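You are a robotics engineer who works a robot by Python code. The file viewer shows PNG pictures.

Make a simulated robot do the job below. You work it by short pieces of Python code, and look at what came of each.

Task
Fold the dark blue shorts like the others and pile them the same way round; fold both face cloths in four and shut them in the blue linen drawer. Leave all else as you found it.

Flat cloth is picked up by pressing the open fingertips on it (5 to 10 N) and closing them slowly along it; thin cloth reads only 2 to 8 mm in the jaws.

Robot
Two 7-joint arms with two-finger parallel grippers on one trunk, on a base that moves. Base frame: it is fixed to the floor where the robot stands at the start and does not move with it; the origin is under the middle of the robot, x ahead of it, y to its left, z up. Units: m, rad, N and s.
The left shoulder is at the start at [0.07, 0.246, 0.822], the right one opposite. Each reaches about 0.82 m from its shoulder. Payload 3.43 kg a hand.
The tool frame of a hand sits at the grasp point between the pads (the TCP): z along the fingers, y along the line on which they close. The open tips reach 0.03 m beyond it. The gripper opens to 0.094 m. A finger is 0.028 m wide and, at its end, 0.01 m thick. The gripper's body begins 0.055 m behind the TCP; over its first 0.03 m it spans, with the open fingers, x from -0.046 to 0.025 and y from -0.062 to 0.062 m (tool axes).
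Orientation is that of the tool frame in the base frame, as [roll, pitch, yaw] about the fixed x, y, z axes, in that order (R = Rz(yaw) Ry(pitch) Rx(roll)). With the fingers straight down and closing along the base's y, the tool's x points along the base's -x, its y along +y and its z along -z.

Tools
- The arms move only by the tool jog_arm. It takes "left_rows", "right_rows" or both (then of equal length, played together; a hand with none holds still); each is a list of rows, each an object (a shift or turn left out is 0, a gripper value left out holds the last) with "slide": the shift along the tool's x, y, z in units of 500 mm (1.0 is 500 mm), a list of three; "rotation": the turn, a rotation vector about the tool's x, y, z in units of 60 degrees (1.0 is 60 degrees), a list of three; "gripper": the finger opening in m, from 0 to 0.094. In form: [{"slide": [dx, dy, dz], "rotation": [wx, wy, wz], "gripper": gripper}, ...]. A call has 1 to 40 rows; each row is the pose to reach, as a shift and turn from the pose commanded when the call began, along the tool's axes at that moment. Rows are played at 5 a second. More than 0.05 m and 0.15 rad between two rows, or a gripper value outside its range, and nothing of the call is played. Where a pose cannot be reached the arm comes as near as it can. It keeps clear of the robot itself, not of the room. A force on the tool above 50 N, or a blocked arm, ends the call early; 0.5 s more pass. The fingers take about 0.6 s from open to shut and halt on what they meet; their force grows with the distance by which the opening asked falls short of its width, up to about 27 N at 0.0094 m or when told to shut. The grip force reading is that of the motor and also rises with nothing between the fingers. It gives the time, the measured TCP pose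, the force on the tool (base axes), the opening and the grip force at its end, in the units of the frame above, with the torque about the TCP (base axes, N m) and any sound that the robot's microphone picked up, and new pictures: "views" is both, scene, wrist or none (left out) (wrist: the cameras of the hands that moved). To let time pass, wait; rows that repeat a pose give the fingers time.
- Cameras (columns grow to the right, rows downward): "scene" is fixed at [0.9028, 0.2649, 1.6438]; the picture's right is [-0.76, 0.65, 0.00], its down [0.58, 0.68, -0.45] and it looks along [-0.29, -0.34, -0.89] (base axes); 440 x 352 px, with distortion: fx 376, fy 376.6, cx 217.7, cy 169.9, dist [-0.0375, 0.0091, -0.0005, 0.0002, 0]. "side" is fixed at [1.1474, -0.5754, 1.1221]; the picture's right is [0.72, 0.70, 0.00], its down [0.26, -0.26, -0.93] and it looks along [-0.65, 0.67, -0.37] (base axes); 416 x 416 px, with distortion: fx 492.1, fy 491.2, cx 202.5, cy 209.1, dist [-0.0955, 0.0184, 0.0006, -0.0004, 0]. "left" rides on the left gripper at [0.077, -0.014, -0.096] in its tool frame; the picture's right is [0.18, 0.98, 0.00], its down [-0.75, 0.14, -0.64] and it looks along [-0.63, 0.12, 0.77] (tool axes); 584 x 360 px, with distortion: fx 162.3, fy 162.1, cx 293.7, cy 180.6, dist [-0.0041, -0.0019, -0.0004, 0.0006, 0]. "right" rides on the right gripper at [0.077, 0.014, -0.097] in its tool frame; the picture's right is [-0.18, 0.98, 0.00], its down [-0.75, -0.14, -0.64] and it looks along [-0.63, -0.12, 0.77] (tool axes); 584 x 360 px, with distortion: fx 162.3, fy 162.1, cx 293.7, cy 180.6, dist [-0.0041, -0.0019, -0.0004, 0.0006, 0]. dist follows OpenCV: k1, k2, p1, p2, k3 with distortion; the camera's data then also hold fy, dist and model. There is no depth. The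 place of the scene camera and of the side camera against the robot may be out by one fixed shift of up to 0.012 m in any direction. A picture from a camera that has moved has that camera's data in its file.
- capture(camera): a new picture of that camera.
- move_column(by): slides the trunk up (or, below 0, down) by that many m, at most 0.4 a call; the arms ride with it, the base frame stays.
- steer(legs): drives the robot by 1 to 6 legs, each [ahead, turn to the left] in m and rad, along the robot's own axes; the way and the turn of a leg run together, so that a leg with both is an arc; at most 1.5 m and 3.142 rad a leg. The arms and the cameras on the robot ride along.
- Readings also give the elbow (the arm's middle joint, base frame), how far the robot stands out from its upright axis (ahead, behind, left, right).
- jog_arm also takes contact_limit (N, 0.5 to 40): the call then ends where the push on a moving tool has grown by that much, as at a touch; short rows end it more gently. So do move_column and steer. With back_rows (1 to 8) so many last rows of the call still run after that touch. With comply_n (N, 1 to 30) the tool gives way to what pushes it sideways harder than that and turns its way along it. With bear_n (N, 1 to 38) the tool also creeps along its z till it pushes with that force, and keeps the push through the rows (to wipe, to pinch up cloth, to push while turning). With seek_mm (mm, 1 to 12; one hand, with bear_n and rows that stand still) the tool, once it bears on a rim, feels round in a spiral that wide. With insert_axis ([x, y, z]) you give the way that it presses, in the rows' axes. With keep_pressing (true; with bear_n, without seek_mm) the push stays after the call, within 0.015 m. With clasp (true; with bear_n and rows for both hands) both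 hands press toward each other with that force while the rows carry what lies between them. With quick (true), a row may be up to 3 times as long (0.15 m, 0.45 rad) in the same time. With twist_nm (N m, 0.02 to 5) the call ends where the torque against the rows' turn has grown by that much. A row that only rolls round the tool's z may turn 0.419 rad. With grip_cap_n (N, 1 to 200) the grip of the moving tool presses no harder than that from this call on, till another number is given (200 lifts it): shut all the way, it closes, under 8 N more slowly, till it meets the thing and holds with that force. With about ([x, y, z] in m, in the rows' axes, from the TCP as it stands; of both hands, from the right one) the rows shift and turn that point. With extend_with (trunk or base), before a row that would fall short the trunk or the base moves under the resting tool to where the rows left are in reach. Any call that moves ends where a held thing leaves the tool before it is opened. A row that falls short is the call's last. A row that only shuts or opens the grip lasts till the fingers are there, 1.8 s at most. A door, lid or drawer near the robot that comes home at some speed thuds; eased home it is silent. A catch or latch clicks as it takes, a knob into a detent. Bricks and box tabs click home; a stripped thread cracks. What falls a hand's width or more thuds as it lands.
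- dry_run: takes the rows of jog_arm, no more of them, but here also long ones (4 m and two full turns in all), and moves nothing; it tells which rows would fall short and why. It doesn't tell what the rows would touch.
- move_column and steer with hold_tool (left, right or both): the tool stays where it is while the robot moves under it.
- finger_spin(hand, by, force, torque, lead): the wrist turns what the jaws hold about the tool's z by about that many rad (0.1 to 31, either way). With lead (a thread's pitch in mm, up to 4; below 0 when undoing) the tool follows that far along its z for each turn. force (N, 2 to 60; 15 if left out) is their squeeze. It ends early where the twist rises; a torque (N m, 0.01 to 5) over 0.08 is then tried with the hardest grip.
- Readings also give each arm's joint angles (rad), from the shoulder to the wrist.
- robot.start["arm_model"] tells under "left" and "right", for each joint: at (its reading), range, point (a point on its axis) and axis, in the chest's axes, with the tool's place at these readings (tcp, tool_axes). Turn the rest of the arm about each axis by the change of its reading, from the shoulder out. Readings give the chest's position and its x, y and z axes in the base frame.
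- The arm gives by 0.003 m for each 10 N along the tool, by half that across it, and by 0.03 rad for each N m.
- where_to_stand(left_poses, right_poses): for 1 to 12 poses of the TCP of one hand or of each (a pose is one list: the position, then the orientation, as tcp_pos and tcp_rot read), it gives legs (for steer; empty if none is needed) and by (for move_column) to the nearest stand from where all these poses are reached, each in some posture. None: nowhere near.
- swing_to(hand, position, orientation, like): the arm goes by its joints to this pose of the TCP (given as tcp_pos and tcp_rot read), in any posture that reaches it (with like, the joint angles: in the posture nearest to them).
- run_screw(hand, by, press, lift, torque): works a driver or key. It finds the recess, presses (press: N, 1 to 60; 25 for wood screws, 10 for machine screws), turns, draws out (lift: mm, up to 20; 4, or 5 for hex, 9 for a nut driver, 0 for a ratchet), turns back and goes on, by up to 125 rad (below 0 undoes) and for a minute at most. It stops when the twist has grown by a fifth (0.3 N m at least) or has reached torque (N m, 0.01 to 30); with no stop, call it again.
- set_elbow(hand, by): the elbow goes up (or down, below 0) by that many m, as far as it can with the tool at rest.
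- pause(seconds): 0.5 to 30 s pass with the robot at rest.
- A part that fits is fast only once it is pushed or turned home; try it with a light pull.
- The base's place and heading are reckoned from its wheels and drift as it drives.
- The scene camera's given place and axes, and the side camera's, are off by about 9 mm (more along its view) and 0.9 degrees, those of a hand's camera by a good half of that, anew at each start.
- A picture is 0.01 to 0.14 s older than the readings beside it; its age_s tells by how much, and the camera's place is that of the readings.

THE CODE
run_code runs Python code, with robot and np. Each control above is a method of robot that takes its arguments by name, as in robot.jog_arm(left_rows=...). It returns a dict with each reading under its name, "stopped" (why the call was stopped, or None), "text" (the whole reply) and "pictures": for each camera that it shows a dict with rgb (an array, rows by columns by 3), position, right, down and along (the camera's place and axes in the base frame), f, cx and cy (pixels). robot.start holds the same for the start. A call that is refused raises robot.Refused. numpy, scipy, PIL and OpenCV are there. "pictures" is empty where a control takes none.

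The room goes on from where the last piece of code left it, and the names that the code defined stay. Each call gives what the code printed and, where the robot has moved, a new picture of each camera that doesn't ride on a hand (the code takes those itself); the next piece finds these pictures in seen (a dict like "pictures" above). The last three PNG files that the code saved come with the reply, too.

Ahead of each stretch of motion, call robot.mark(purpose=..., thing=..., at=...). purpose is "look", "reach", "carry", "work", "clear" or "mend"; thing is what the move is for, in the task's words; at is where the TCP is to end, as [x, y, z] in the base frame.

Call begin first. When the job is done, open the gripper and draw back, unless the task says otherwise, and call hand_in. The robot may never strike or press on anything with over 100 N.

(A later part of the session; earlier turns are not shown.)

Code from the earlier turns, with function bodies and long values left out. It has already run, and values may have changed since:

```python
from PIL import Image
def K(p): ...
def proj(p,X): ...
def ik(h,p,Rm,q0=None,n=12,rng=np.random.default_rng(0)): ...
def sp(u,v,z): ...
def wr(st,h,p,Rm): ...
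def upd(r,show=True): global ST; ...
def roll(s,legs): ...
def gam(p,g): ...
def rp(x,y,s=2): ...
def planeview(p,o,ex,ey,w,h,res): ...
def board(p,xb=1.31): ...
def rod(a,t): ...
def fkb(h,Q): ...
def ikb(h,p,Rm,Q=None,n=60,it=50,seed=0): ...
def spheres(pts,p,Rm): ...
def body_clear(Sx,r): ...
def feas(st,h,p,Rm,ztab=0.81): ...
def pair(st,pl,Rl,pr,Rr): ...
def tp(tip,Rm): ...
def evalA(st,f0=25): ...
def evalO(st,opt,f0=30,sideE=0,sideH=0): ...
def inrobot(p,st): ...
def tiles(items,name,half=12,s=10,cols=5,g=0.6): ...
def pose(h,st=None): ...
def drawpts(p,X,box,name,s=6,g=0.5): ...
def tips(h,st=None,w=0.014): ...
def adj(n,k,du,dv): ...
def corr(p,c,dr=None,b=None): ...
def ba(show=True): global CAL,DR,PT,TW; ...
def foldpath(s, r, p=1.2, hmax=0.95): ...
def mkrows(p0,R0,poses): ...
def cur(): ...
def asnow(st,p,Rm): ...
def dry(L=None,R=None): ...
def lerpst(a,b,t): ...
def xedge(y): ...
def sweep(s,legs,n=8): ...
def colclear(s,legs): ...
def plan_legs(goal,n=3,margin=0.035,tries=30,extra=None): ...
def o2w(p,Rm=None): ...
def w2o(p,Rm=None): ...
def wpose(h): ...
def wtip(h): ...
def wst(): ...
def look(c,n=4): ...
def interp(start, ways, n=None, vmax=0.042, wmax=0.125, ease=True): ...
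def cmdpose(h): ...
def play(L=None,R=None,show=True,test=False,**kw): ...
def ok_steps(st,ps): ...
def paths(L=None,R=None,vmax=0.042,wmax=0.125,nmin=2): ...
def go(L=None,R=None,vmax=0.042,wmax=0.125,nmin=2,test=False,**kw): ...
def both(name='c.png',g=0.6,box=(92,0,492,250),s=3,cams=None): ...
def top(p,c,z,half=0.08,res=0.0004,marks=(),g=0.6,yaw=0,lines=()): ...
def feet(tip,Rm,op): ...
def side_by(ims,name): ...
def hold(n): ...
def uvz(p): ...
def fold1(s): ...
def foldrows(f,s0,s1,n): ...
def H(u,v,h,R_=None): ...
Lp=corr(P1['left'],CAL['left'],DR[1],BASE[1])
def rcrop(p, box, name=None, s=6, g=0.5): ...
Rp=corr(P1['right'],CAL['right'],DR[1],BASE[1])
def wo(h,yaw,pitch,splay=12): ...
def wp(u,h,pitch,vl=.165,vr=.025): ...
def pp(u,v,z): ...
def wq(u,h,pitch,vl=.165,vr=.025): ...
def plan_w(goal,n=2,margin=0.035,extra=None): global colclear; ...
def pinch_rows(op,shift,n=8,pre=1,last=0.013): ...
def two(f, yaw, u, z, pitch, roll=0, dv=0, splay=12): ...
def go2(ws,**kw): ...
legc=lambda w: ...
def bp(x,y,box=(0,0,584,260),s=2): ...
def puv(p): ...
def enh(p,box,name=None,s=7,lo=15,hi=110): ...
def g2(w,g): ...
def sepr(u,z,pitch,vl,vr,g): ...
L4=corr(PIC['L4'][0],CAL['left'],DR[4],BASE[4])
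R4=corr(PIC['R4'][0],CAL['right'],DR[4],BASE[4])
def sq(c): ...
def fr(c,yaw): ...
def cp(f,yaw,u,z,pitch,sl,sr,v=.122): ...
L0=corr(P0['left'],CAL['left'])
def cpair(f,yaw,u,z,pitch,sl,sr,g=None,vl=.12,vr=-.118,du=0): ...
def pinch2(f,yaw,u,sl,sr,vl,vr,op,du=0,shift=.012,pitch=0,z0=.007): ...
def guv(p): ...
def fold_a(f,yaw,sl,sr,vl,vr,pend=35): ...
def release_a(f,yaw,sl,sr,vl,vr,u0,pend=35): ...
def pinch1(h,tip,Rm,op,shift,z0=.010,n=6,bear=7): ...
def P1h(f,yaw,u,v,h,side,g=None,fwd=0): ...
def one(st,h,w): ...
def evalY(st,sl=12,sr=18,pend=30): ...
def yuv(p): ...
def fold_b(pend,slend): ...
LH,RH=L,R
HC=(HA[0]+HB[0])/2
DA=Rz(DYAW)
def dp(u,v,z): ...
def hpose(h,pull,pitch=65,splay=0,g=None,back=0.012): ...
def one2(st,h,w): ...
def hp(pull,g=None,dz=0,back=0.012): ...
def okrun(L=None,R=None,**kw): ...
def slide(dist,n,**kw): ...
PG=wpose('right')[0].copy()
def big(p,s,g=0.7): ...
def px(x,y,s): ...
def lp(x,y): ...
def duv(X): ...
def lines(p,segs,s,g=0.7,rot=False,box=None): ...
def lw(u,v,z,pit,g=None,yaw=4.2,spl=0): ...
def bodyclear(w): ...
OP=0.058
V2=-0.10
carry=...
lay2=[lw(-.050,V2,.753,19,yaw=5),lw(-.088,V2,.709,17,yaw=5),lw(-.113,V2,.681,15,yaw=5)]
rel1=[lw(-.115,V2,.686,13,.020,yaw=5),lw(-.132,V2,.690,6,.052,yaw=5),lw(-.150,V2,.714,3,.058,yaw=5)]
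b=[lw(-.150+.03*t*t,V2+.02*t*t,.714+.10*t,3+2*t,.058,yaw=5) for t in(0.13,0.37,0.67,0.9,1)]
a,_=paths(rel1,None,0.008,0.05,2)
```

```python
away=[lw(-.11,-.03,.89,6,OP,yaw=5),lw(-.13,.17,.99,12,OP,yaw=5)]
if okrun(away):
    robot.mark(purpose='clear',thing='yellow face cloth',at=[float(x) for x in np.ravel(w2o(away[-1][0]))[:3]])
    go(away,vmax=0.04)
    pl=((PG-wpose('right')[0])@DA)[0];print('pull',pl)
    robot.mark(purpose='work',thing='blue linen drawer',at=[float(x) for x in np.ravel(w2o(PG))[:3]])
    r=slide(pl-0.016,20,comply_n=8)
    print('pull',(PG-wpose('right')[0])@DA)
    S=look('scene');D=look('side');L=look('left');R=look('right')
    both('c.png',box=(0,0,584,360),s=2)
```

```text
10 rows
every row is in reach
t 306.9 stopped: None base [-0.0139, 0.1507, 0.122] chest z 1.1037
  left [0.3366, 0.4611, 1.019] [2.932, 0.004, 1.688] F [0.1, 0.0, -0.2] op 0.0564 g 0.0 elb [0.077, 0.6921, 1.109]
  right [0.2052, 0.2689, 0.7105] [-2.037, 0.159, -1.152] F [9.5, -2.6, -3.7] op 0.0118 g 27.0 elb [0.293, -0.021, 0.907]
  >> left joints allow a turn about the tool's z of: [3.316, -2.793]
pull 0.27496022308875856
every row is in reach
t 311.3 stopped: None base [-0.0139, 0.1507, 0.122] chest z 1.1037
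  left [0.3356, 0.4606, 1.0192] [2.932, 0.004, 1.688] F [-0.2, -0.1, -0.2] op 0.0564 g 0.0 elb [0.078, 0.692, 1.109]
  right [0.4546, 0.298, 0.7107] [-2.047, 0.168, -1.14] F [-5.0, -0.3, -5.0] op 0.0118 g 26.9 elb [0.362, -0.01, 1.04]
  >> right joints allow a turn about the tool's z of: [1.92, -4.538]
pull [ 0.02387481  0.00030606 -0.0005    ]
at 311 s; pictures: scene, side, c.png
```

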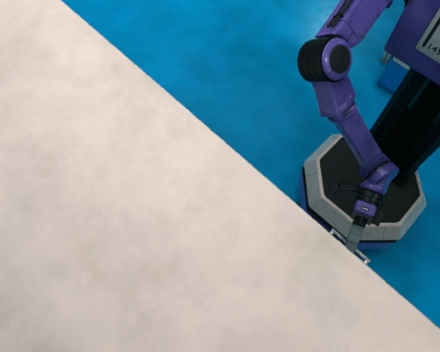

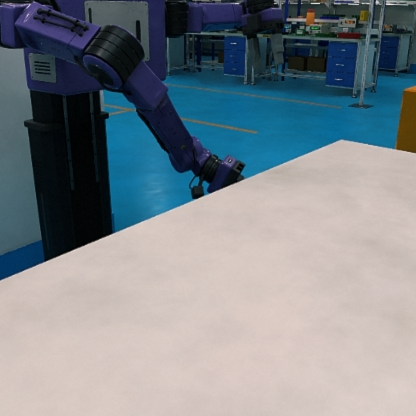

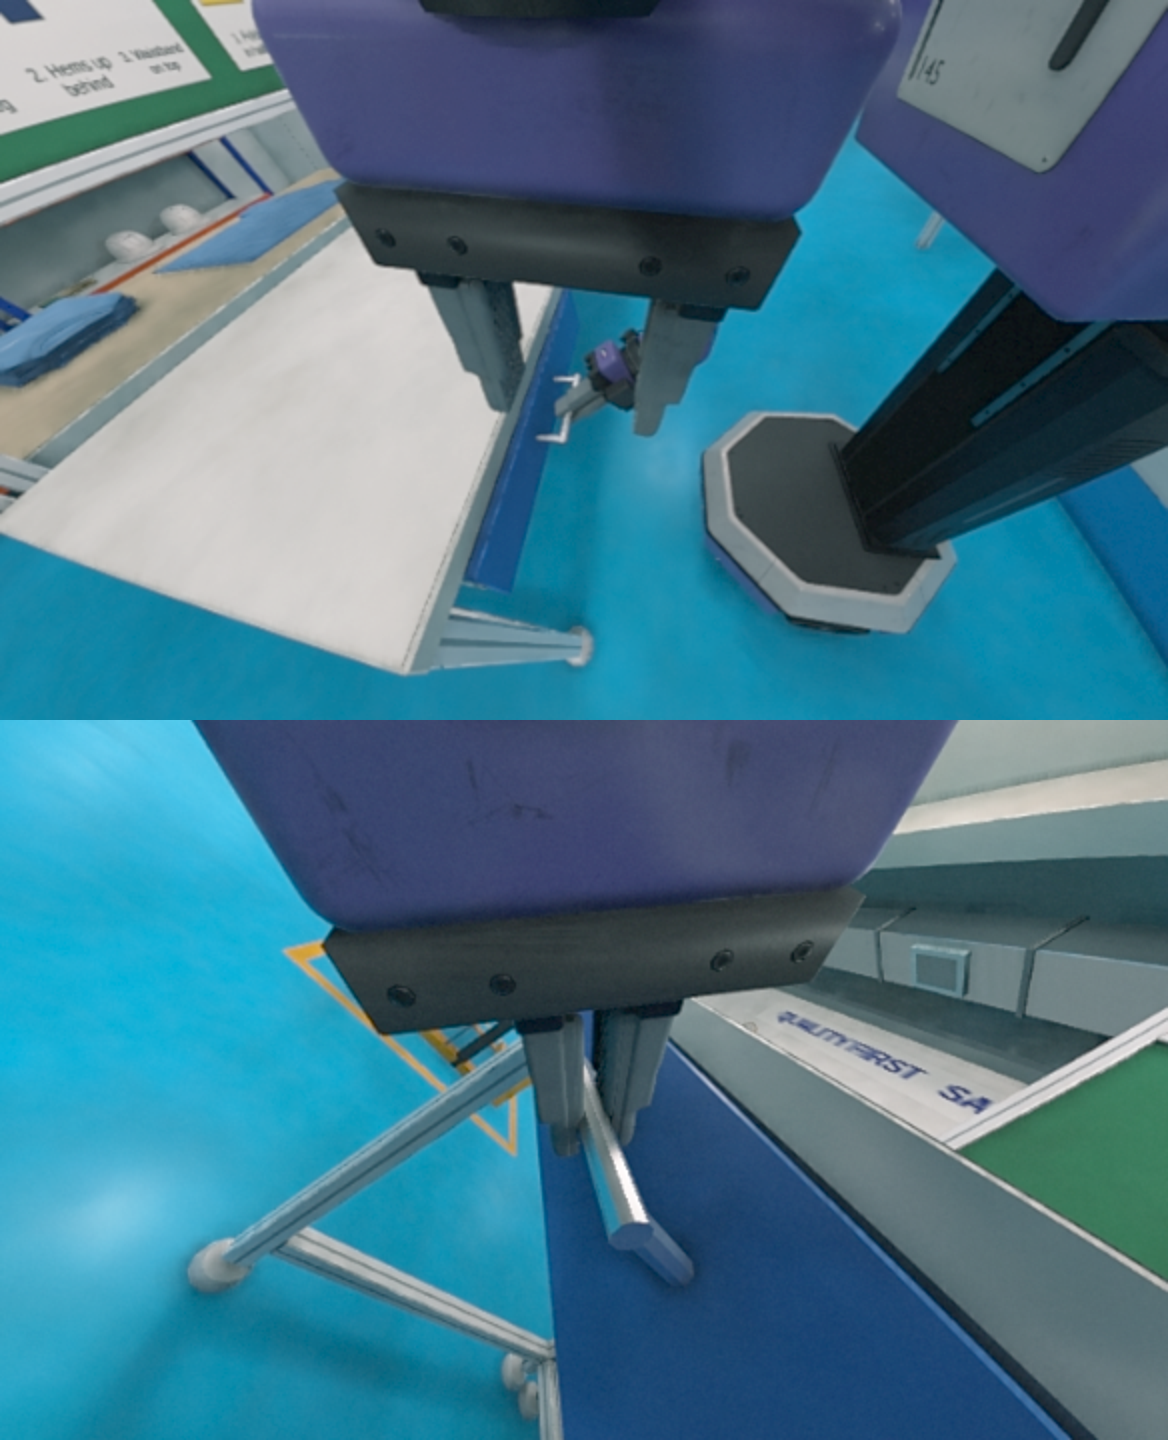

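```python
r=slide(0.033,10,contact_limit=10)
print('pull',(PG-wpose('right')[0])@DA)
print(r['text'])
L=look('left');R=look('right')
both('c.png',box=(0,0,584,360),s=2)
```

```text
every row is in reach
t 313.6 stopped: stopped in row 9 (right hand): the force on the tool changed by as much as was asked; the commanded pose now lies on the row's line, as far along as the tool got base [-0.0137, 0.1507, 0.122] chest z 1.1047
  left [0.3363, 0.4606, 1.019] [2.934, 0.004, 1.688] F [0.4, 0.0, -0.6] op 0.0564 g 0.1 elb [0.078, 0.692, 1.11]
  right [0.4777, 0.3008, 0.7106] [-2.046, 0.164, -1.145] F [3.0, 2.4, -3.3] op 0.0118 g 27.1 elb [0.361, 0.004, 1.053]
  >> right joints allow a turn about the tool's z of: [1.92, -4.538] | heard: click | stopped in row 9 (right hand): the force on the tool changed by as much as was asked; the commanded pose now lies on the row's line, as far along as the tool got
pull [ 6.07315564e-04  3.41731792e-05 -4.00000000e-04]
time: 313.6
left_tcp_pos: [0.3363, 0.4606, 1.019]
left_tcp_rot: [2.934, 0.004, 1.688]
left_wrist_force: [0.4, 0.0, -0.6]
left_torque: [0.0, 0.04, 0.03]
left_opening: 0.0564
left_grasp_force: 0.1
left_joint angles: [1.482, 1.356, 2.021, 2.365, -0.759, -2.136, 0.159]
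left_elbow: [0.078, 0.692, 1.11]
right_tcp_pos: [0.4777, 0.3008, 0.7106]
right_tcp_rot: [-2.046, 0.164, -1.145]
right_wrist_force: [3.0, 2.4, -3.3]
right_torque: [0.26, -0.12, 0.36]
right_opening: 0.0118
right_grasp_force: 27.1
right_joint angles: [1.468, -0.112, 0.693, 1.522, -2.73, -1.269, 1.309]
right_elbow: [0.361, 0.004, 1.053]
right joints allow a turn about the tool's z of: [1.92, -4.538]
trunk travel left (down, up): [-0.685, 0.155]
robot x, y, heading: [-0.0137, 0.1507, 0.122]
stands out: [0.54, 0.27, 0.59, 0.31]
chest position: [-0.0128, 0.153, 1.1047]
chest axes: [[0.9919, 0.1268, 0.0002], [-0.1268, 0.9919, -0.0001], [-0.0002, 0.0001, 1.0]]
heard: click
stopped in row 9 (right hand): the force on the tool changed by as much as was asked; the commanded pose now lies on the row's line, as far along as the tool got
at 314 s; pictures: scene, side, c.png
```

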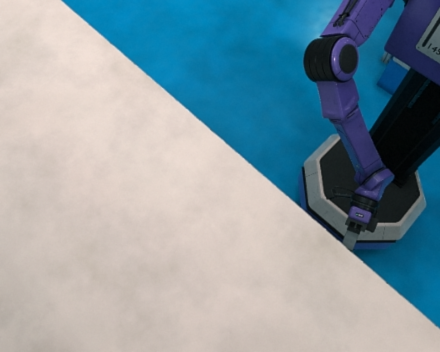

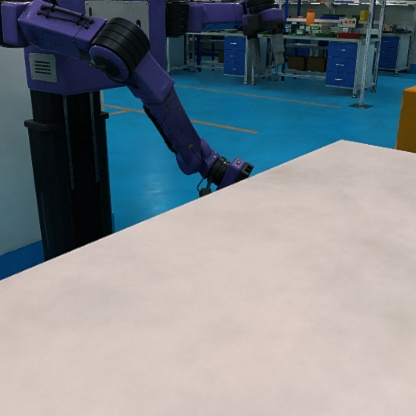

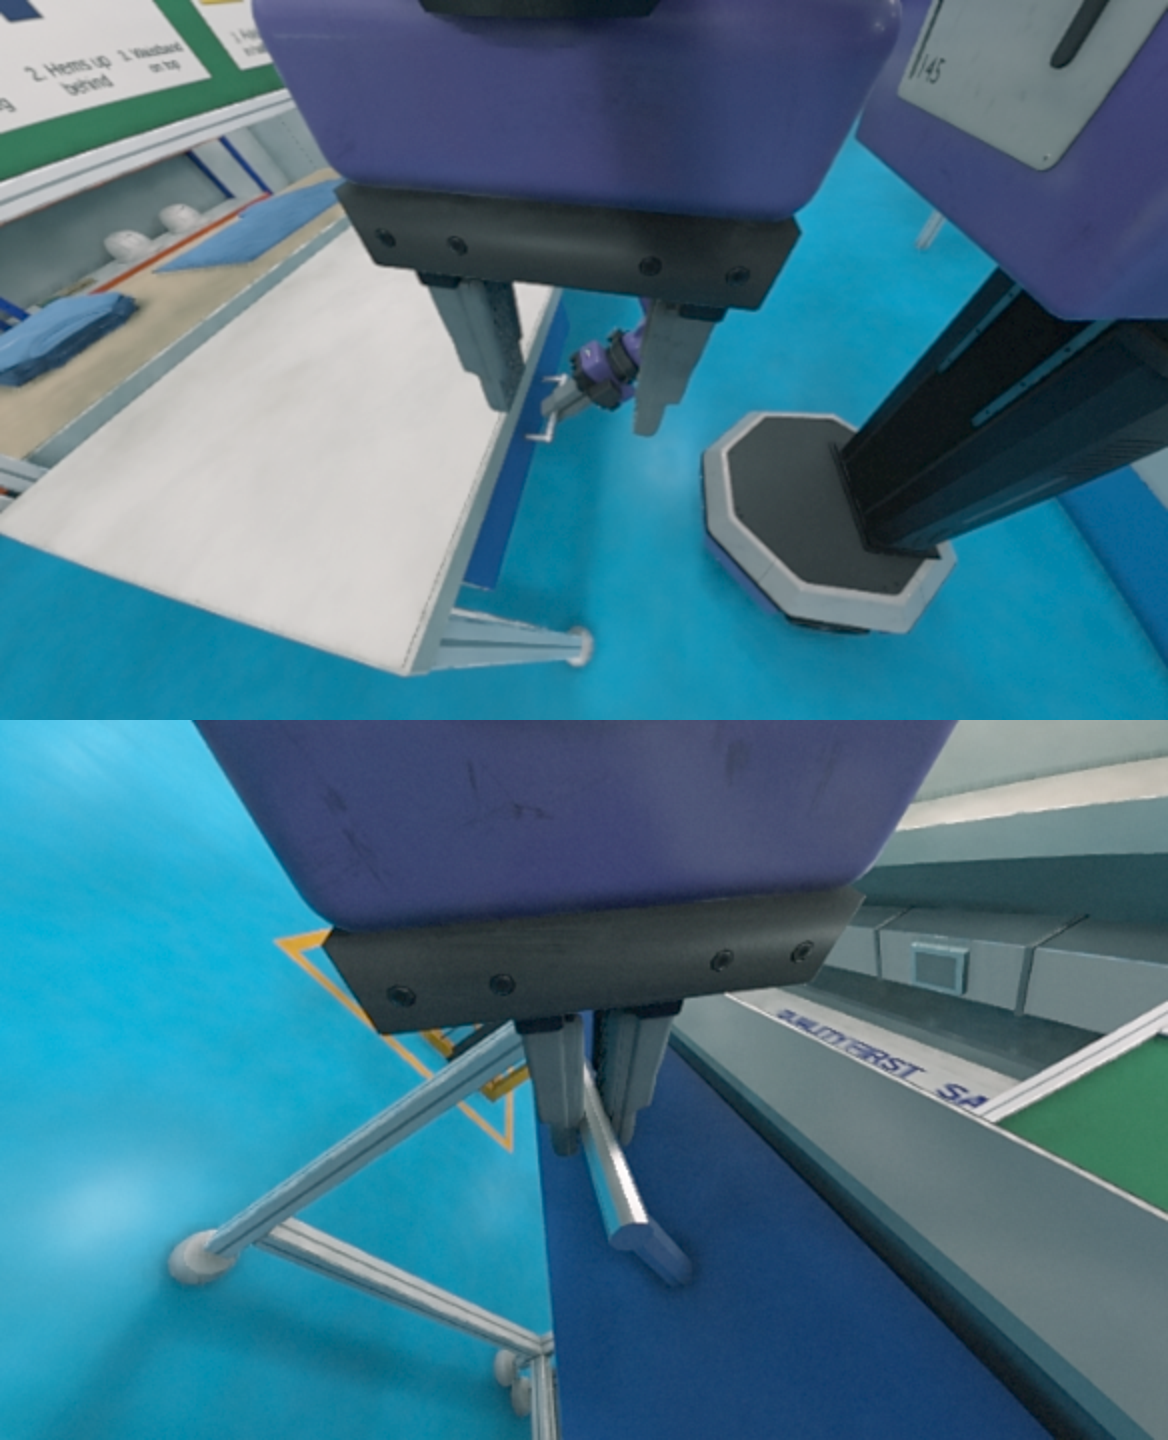

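```python
p,Rm=wpose('right')
zz=Rm[:,2]
ps=[(p,Rm,0.034),(p,Rm,0.034)]+[(p-zz*d,Rm,g) for d,g in[(.006,.036),(.022,.04),(.048,.05),(.08,.06),(.11,.06),(.13,.06),(.138,.06)]]
if 'every row is in reach' in play(None,ps,test=True)['text']:
    robot.mark(purpose='clear',thing='blue linen drawer',at=[float(x) for x in np.ravel(w2o(ps[-1][0]))[:3]])
    r=play(None,ps)
    S=look('scene');D=look('side');L=look('left');R=look('right')
    both('c.png',box=(0,0,584,360),s=2)
    rcrop(L,(0,150,400,500),'a.png',s=6,g=0.8)
    drawpts(L,[dp(0,v,HC[2]) for v in(-.06,-.03,0,.03,.06)],(250,90,360,220),'b.png',s=8)
```

```text
every row is in reach
t 316.1 stopped: None base [-0.0139, 0.1507, 0.122] chest z 1.1058
  left [0.3361, 0.4605, 1.019] [2.934, 0.004, 1.688] F [-0.1, -0.3, -0.6] op 0.0564 g 0.1 elb [0.077, 0.692, 1.111]
  right [0.371, 0.2397, 0.774] [-2.039, 0.168, -1.152] F [3.6, 0.5, -3.7] op 0.0598 g 0.0 elb [0.375, -0.05, 1.073]
  >> right joints allow a turn about the tool's z of: [1.92, -1.396]
at 316 s; pictures: scene, side, c.png, a.png, b.png
```

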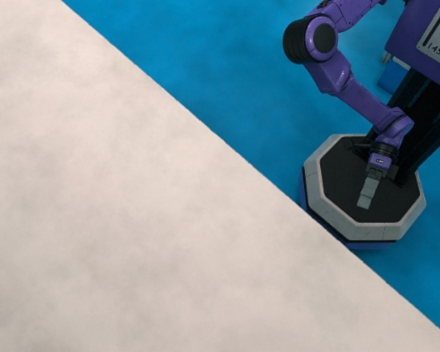

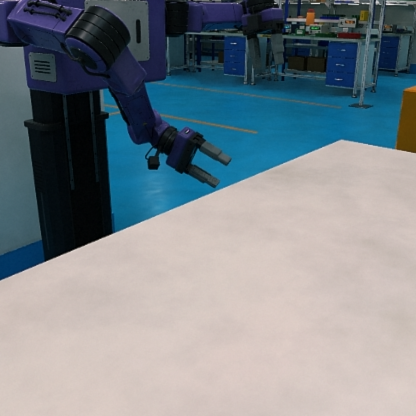

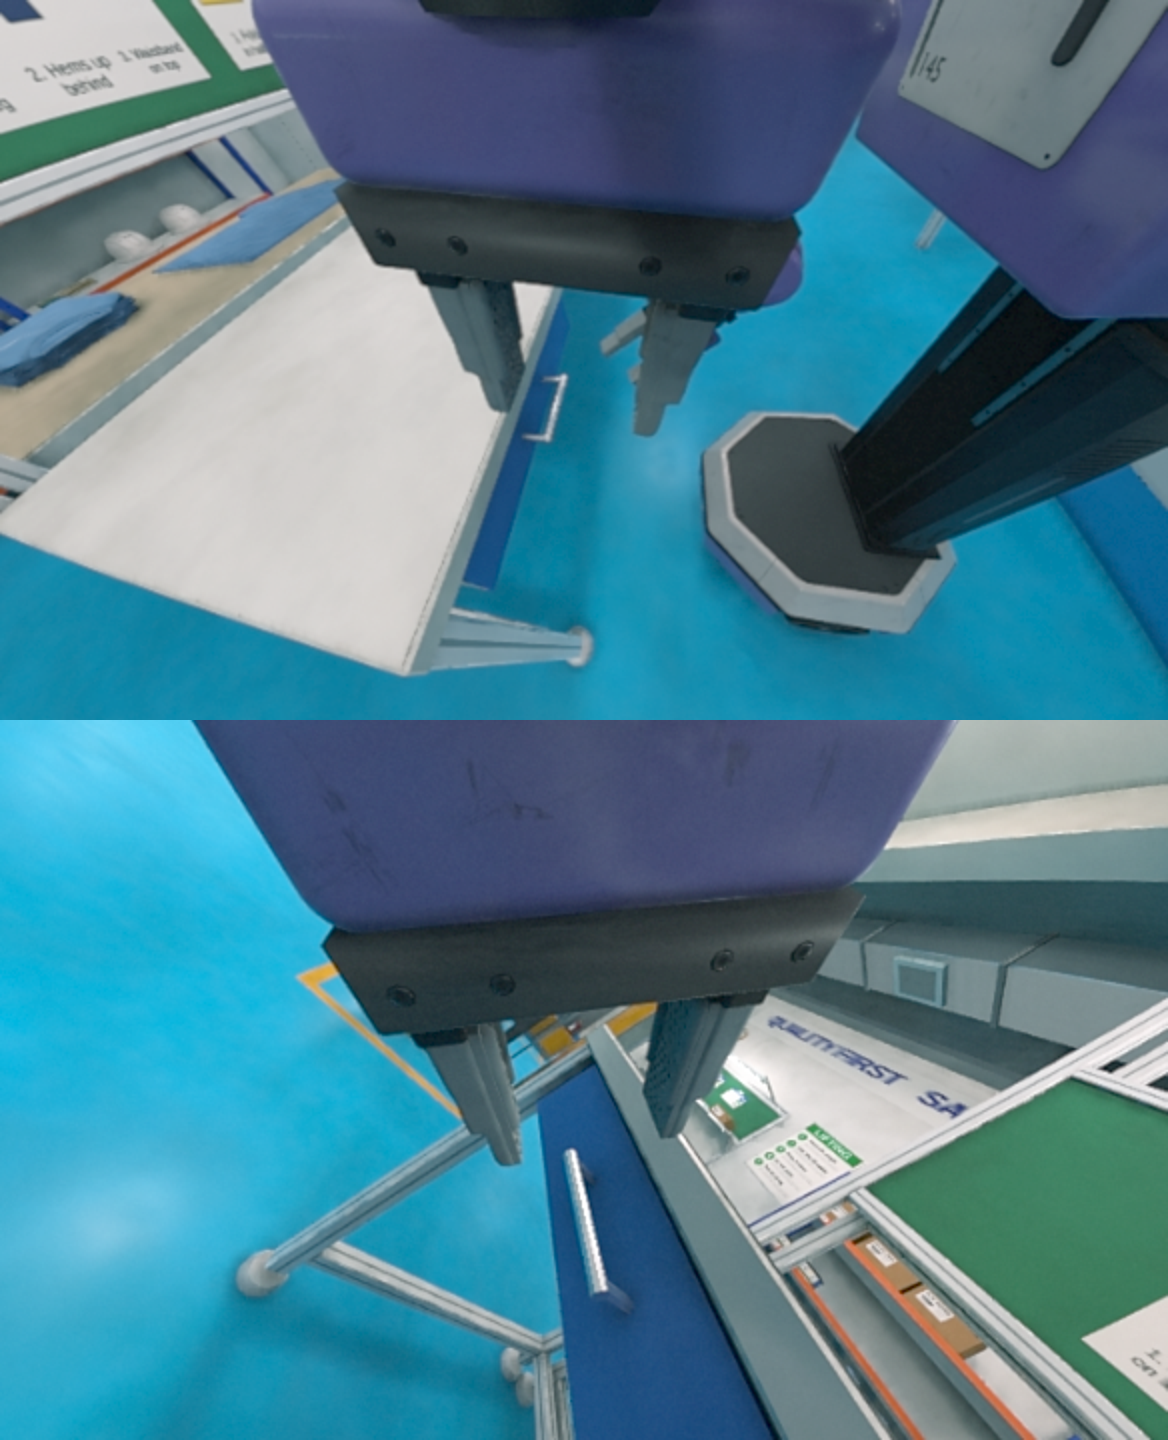

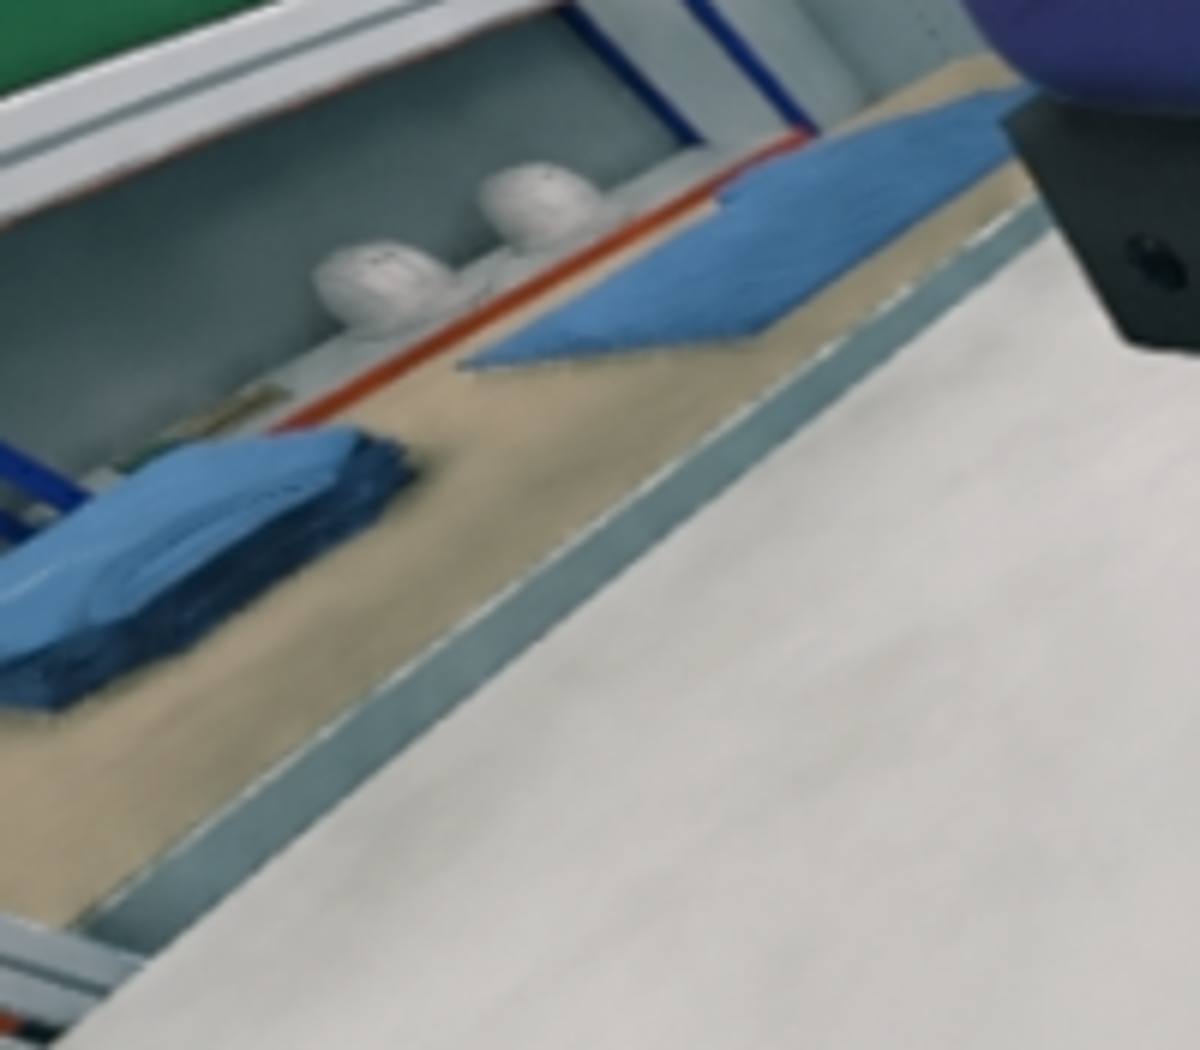

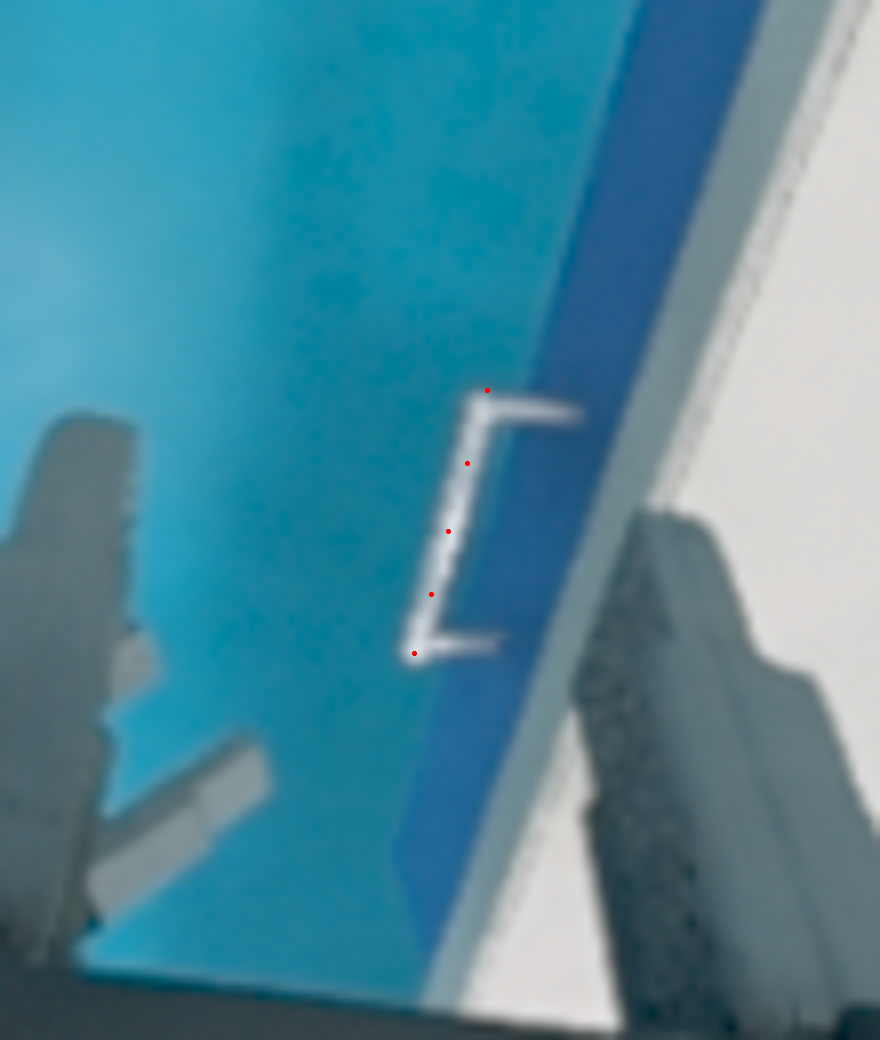

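```python
sp=robot.start['pictures'];print(list(sp))
ims=[big(sp[k],2,1.0) for k in sp]
W_=max(i.width for i in ims)
side_by(ims[:2],'a.png')
if len(ims)>2:
    im=Image.new('RGB',(ims[2].width,sum(i.height for i in ims[2:])))
    for k,i in enumerate(ims[2:]): im.paste(i,(0,k*i.height))
    im.save('b.png')
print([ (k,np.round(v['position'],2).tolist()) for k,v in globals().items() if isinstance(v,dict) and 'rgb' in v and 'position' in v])
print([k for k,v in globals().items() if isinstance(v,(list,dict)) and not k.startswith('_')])
```

```text
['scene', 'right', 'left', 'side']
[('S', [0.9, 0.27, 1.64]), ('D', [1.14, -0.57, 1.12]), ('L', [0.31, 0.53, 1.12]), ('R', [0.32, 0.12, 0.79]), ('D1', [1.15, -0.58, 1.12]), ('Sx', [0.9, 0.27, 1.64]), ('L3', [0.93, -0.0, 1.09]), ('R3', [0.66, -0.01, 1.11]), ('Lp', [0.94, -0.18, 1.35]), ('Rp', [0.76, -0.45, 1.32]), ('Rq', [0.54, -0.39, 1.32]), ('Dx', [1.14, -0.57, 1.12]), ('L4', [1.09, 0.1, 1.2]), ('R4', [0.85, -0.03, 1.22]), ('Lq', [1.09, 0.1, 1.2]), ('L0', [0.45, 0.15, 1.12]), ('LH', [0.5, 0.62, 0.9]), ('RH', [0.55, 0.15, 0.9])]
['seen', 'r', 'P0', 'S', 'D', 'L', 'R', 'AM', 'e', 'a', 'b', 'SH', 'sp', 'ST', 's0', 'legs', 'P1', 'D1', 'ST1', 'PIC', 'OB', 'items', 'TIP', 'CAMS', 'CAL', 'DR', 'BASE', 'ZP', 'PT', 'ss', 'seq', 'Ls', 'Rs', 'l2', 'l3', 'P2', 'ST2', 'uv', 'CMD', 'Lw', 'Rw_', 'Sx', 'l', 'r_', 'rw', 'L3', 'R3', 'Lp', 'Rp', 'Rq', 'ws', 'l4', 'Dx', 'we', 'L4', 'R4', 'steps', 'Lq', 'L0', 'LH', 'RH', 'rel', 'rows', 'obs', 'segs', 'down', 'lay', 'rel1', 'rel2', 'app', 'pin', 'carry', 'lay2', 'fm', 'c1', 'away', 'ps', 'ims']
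at 316 s; pictures: b.png
```

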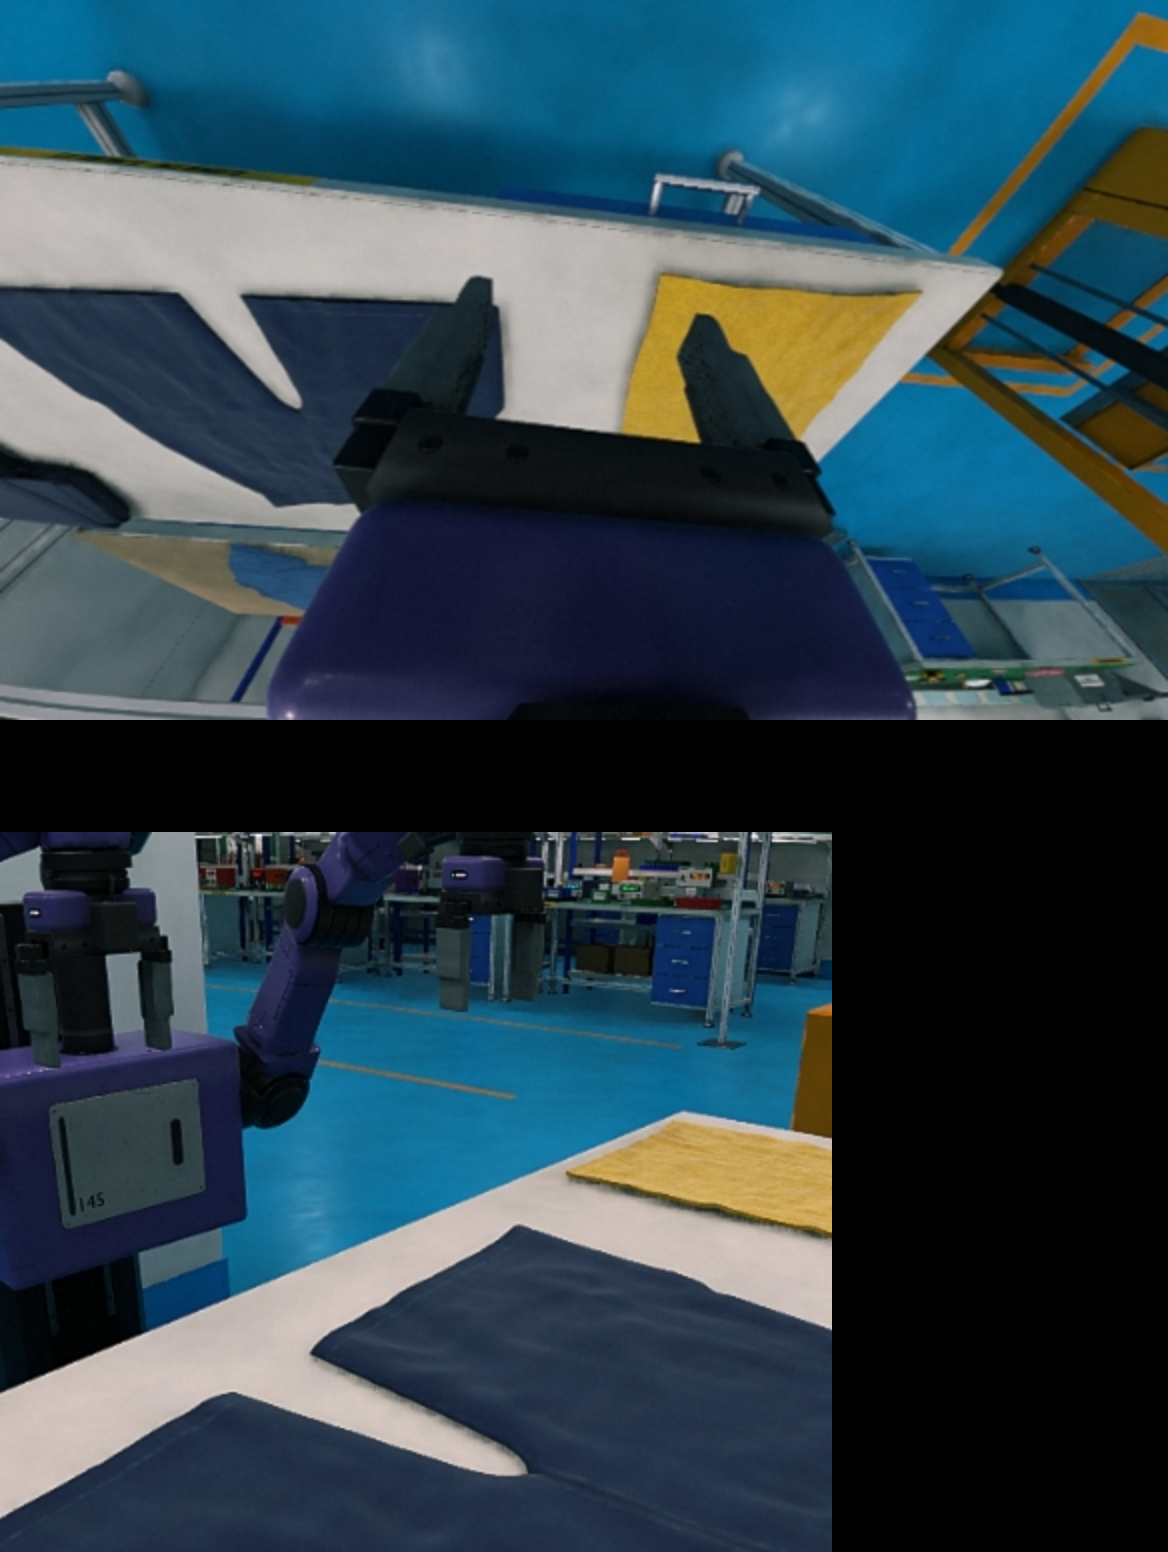

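```python
print(PT)
for k in('S','D','L','R'):
    p=globals()[k];print(k,proj(p,[[1.0,-0.5,.84]]))
both('a.png',box=(0,0,584,360),s=2,cams=[Lp,Rp],g=0.6)
both('b.png',box=(0,0,584,360),s=2,cams=[L4,R4],g=0.6)
both('c.png',box=(0,0,584,360),s=2,cams=[L0,RH],g=0.6)
```

```text
{'hemLo': array([0.64271   , 0.08049198, 0.80990413]), 'hemLi': array([ 0.68322128, -0.19496118,  0.80262668]), 'hemRi': array([ 0.69244212, -0.26279046,  0.80331815]), 'hemRo': array([ 0.73255554, -0.54079203,  0.80604514]), 'crotch': array([ 0.87449094, -0.20206336,  0.80242196]), 'waistL': array([1.13162689, 0.03002844, 0.81550694]), 'waistR': array([ 1.1848515 , -0.3536543 ,  0.81148188]), 'waistC': array([ 1.09793007, -0.17073007,  0.80778626]), 'yNR': array([0.57490607, 0.24400337, 0.80637778]), 'yNL': array([0.54296287, 0.52206453, 0.80553939]), 'yFR': array([0.8542234 , 0.27196075, 0.80585631]), 'gNR': array([0.89491671, 0.27548891, 0.80653875]), 'gFR': array([1.17617262, 0.26871707, 0.80559403]), 'tNL': array([0.51126655, 0.59645072, 0.79826924]), 'tNR': array([ 0.62942681, -1.08213635,  0.79805346]), 'pileH': array([ 1.1221014 , -0.6822766 ,  0.80731374]), 'h1': array([0.51010489, 0.2371803 , 0.70280623]), 'h2': array([0.4997559 , 0.35288363, 0.70755619]), 'foot1': array([0.52926251, 0.57877041, 0.01622454]), 'foot2': array([ 0.64937545, -1.06983101,  0.01460628]), 'gNL': array([0.89855506, 0.56073213, 0.80212775]), 'gFL': array([1.1793419 , 0.54820542, 0.80902285]), 'yFL': array([0.82121086, 0.55958721, 0.8014149 ]), 'pFR': array([ 1.29225203, -0.96543877,  0.8571731 ]), 'pNR': array([ 1.04178335, -0.95913549,  0.83907288]), 'tFR': array([ 1.36640789, -1.02435783,  0.80652511]), 'bCorner': array([ 1.38191395, -0.98623101,  1.12158534]), 'chart': array([ 1.35925038, -0.64275621,  1.16954327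])}
S (array([[ -4.8935631 , 129.24974352]]), array([0.9530961]))
D (array([[100.11330907, 591.4192055 ]]), array([0.24193817]))
L (array([[344.38753208, 278.75528992]]), array([1.05246591]))
R (array([[511.22035051, 502.13516466]]), array([-0.26325615]))
at 316 s; pictures: a.png, b.png, c.png
```

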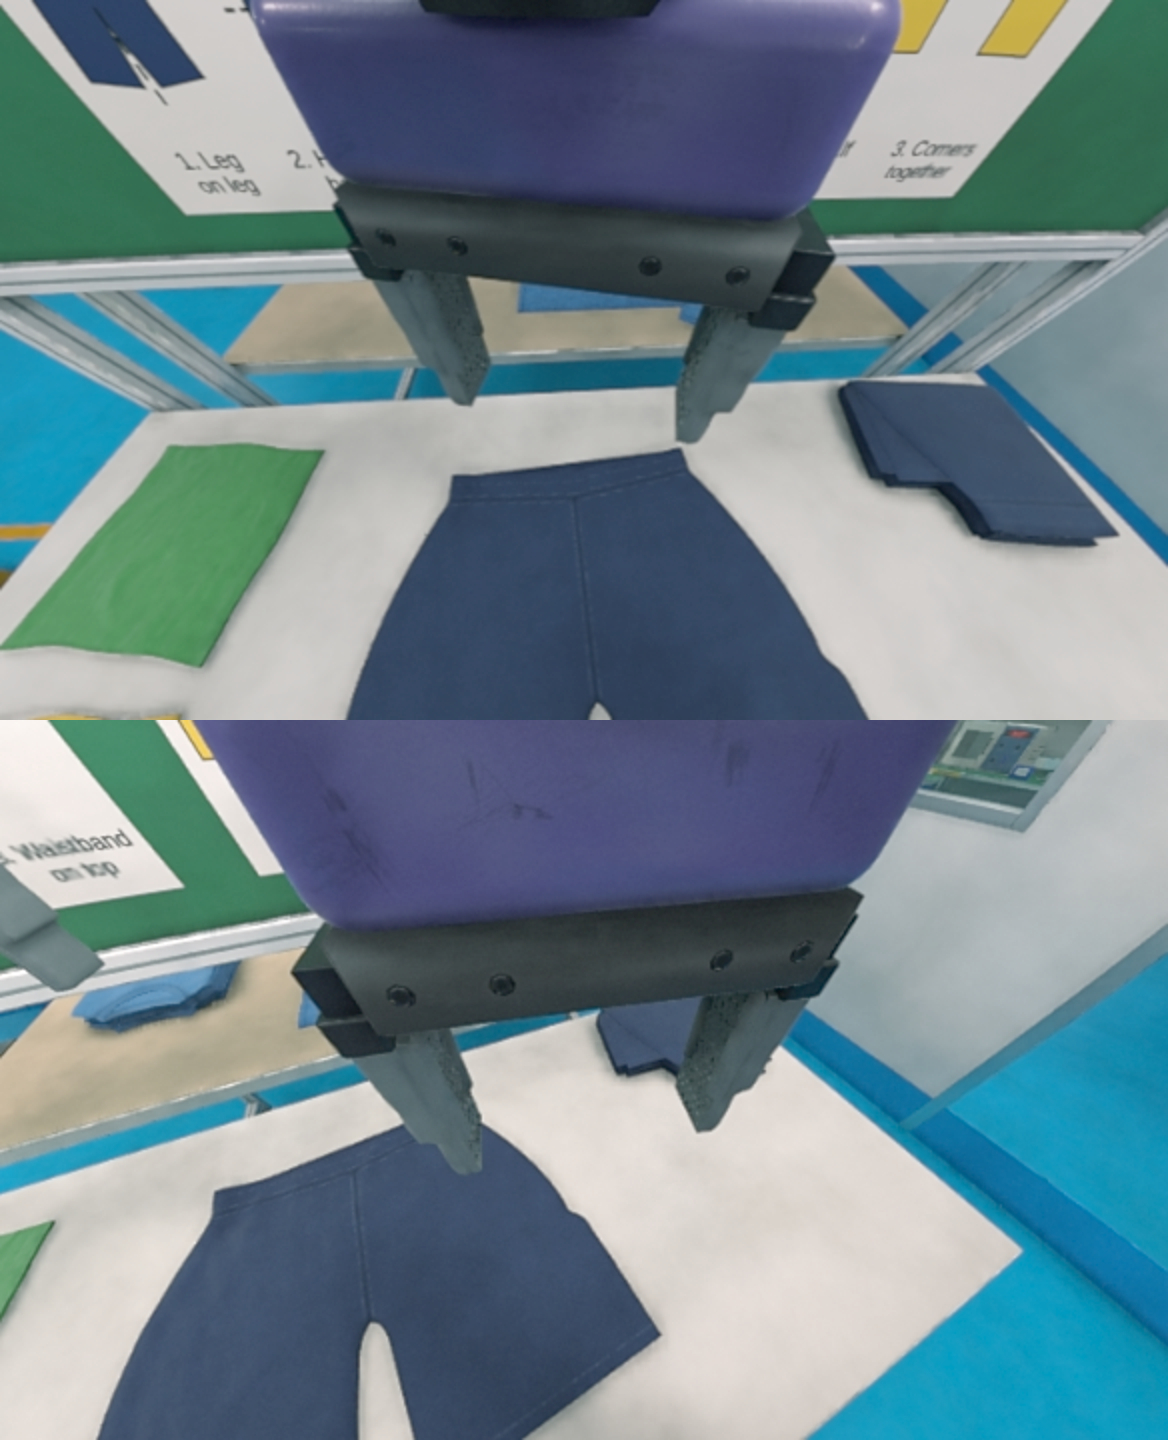

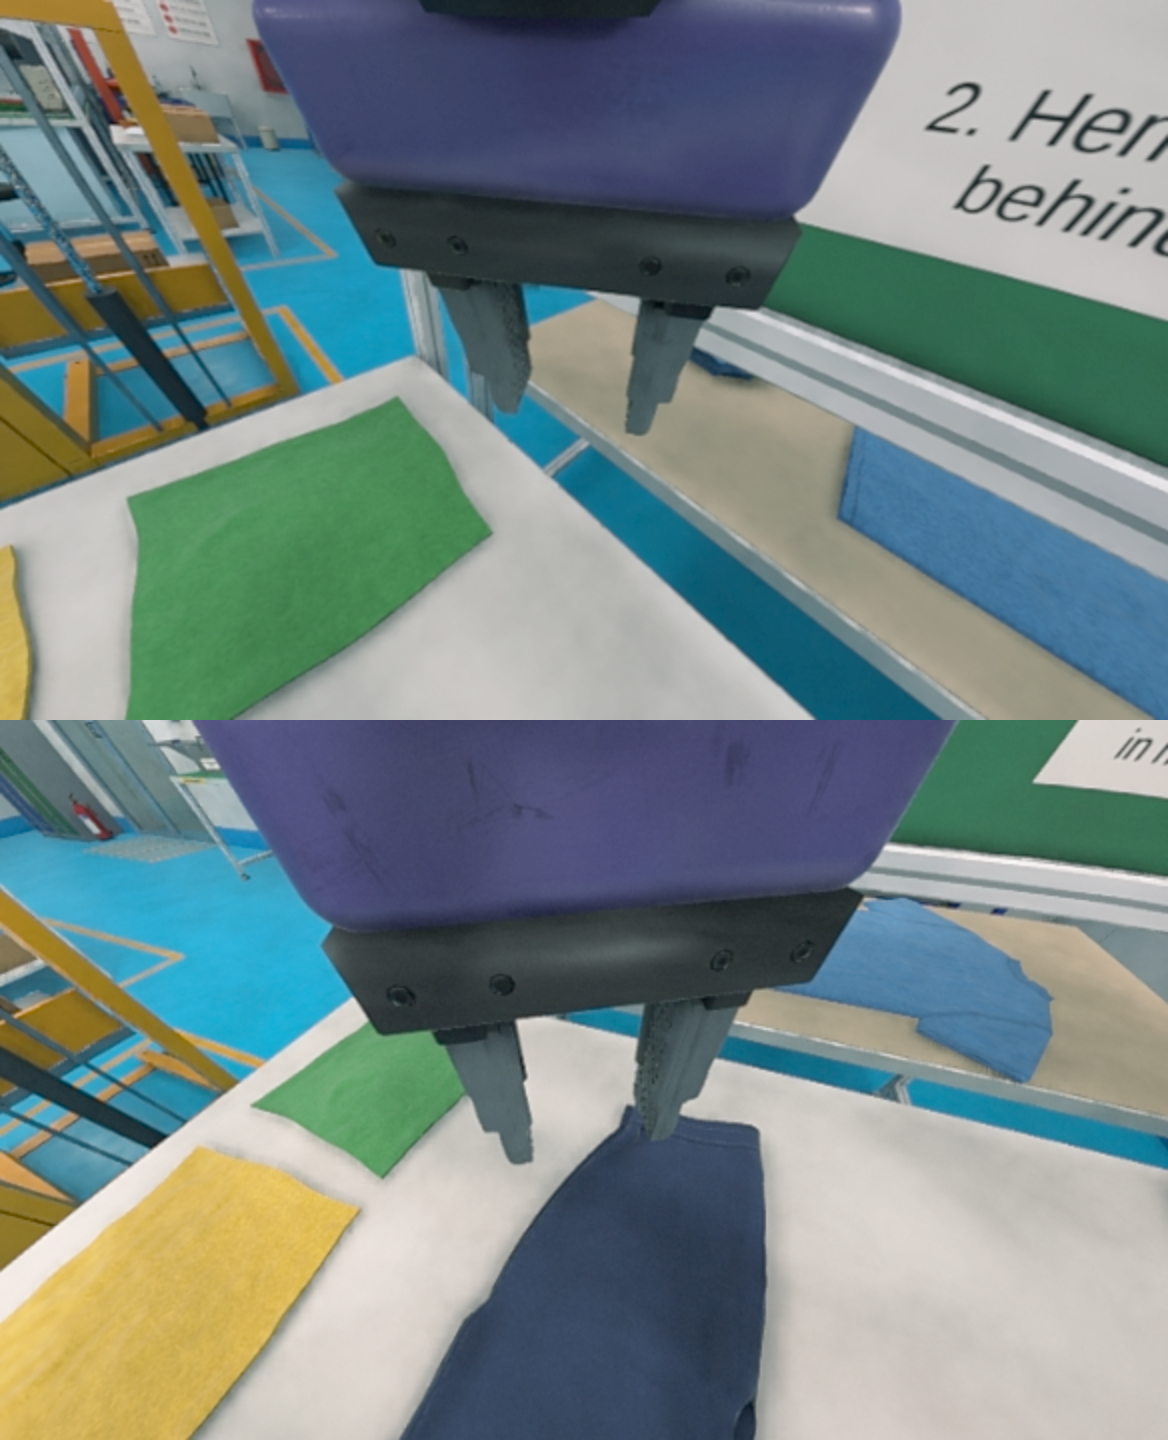

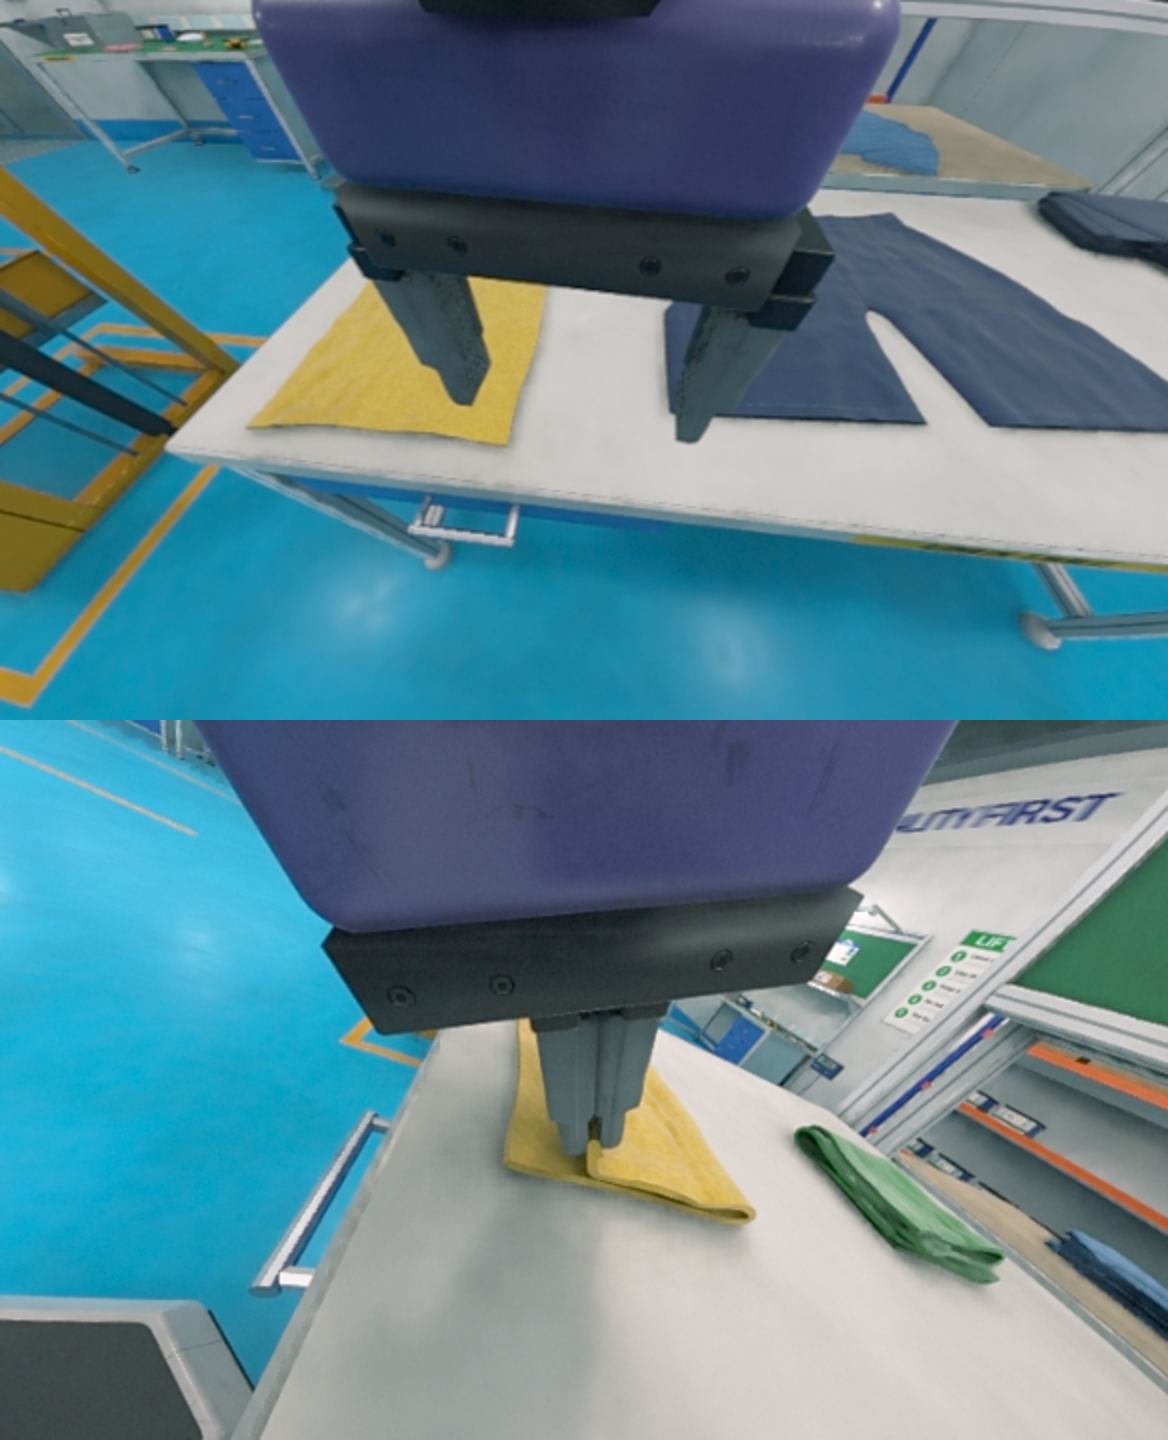

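Request:
hand_in()

```text
Handed in.
```

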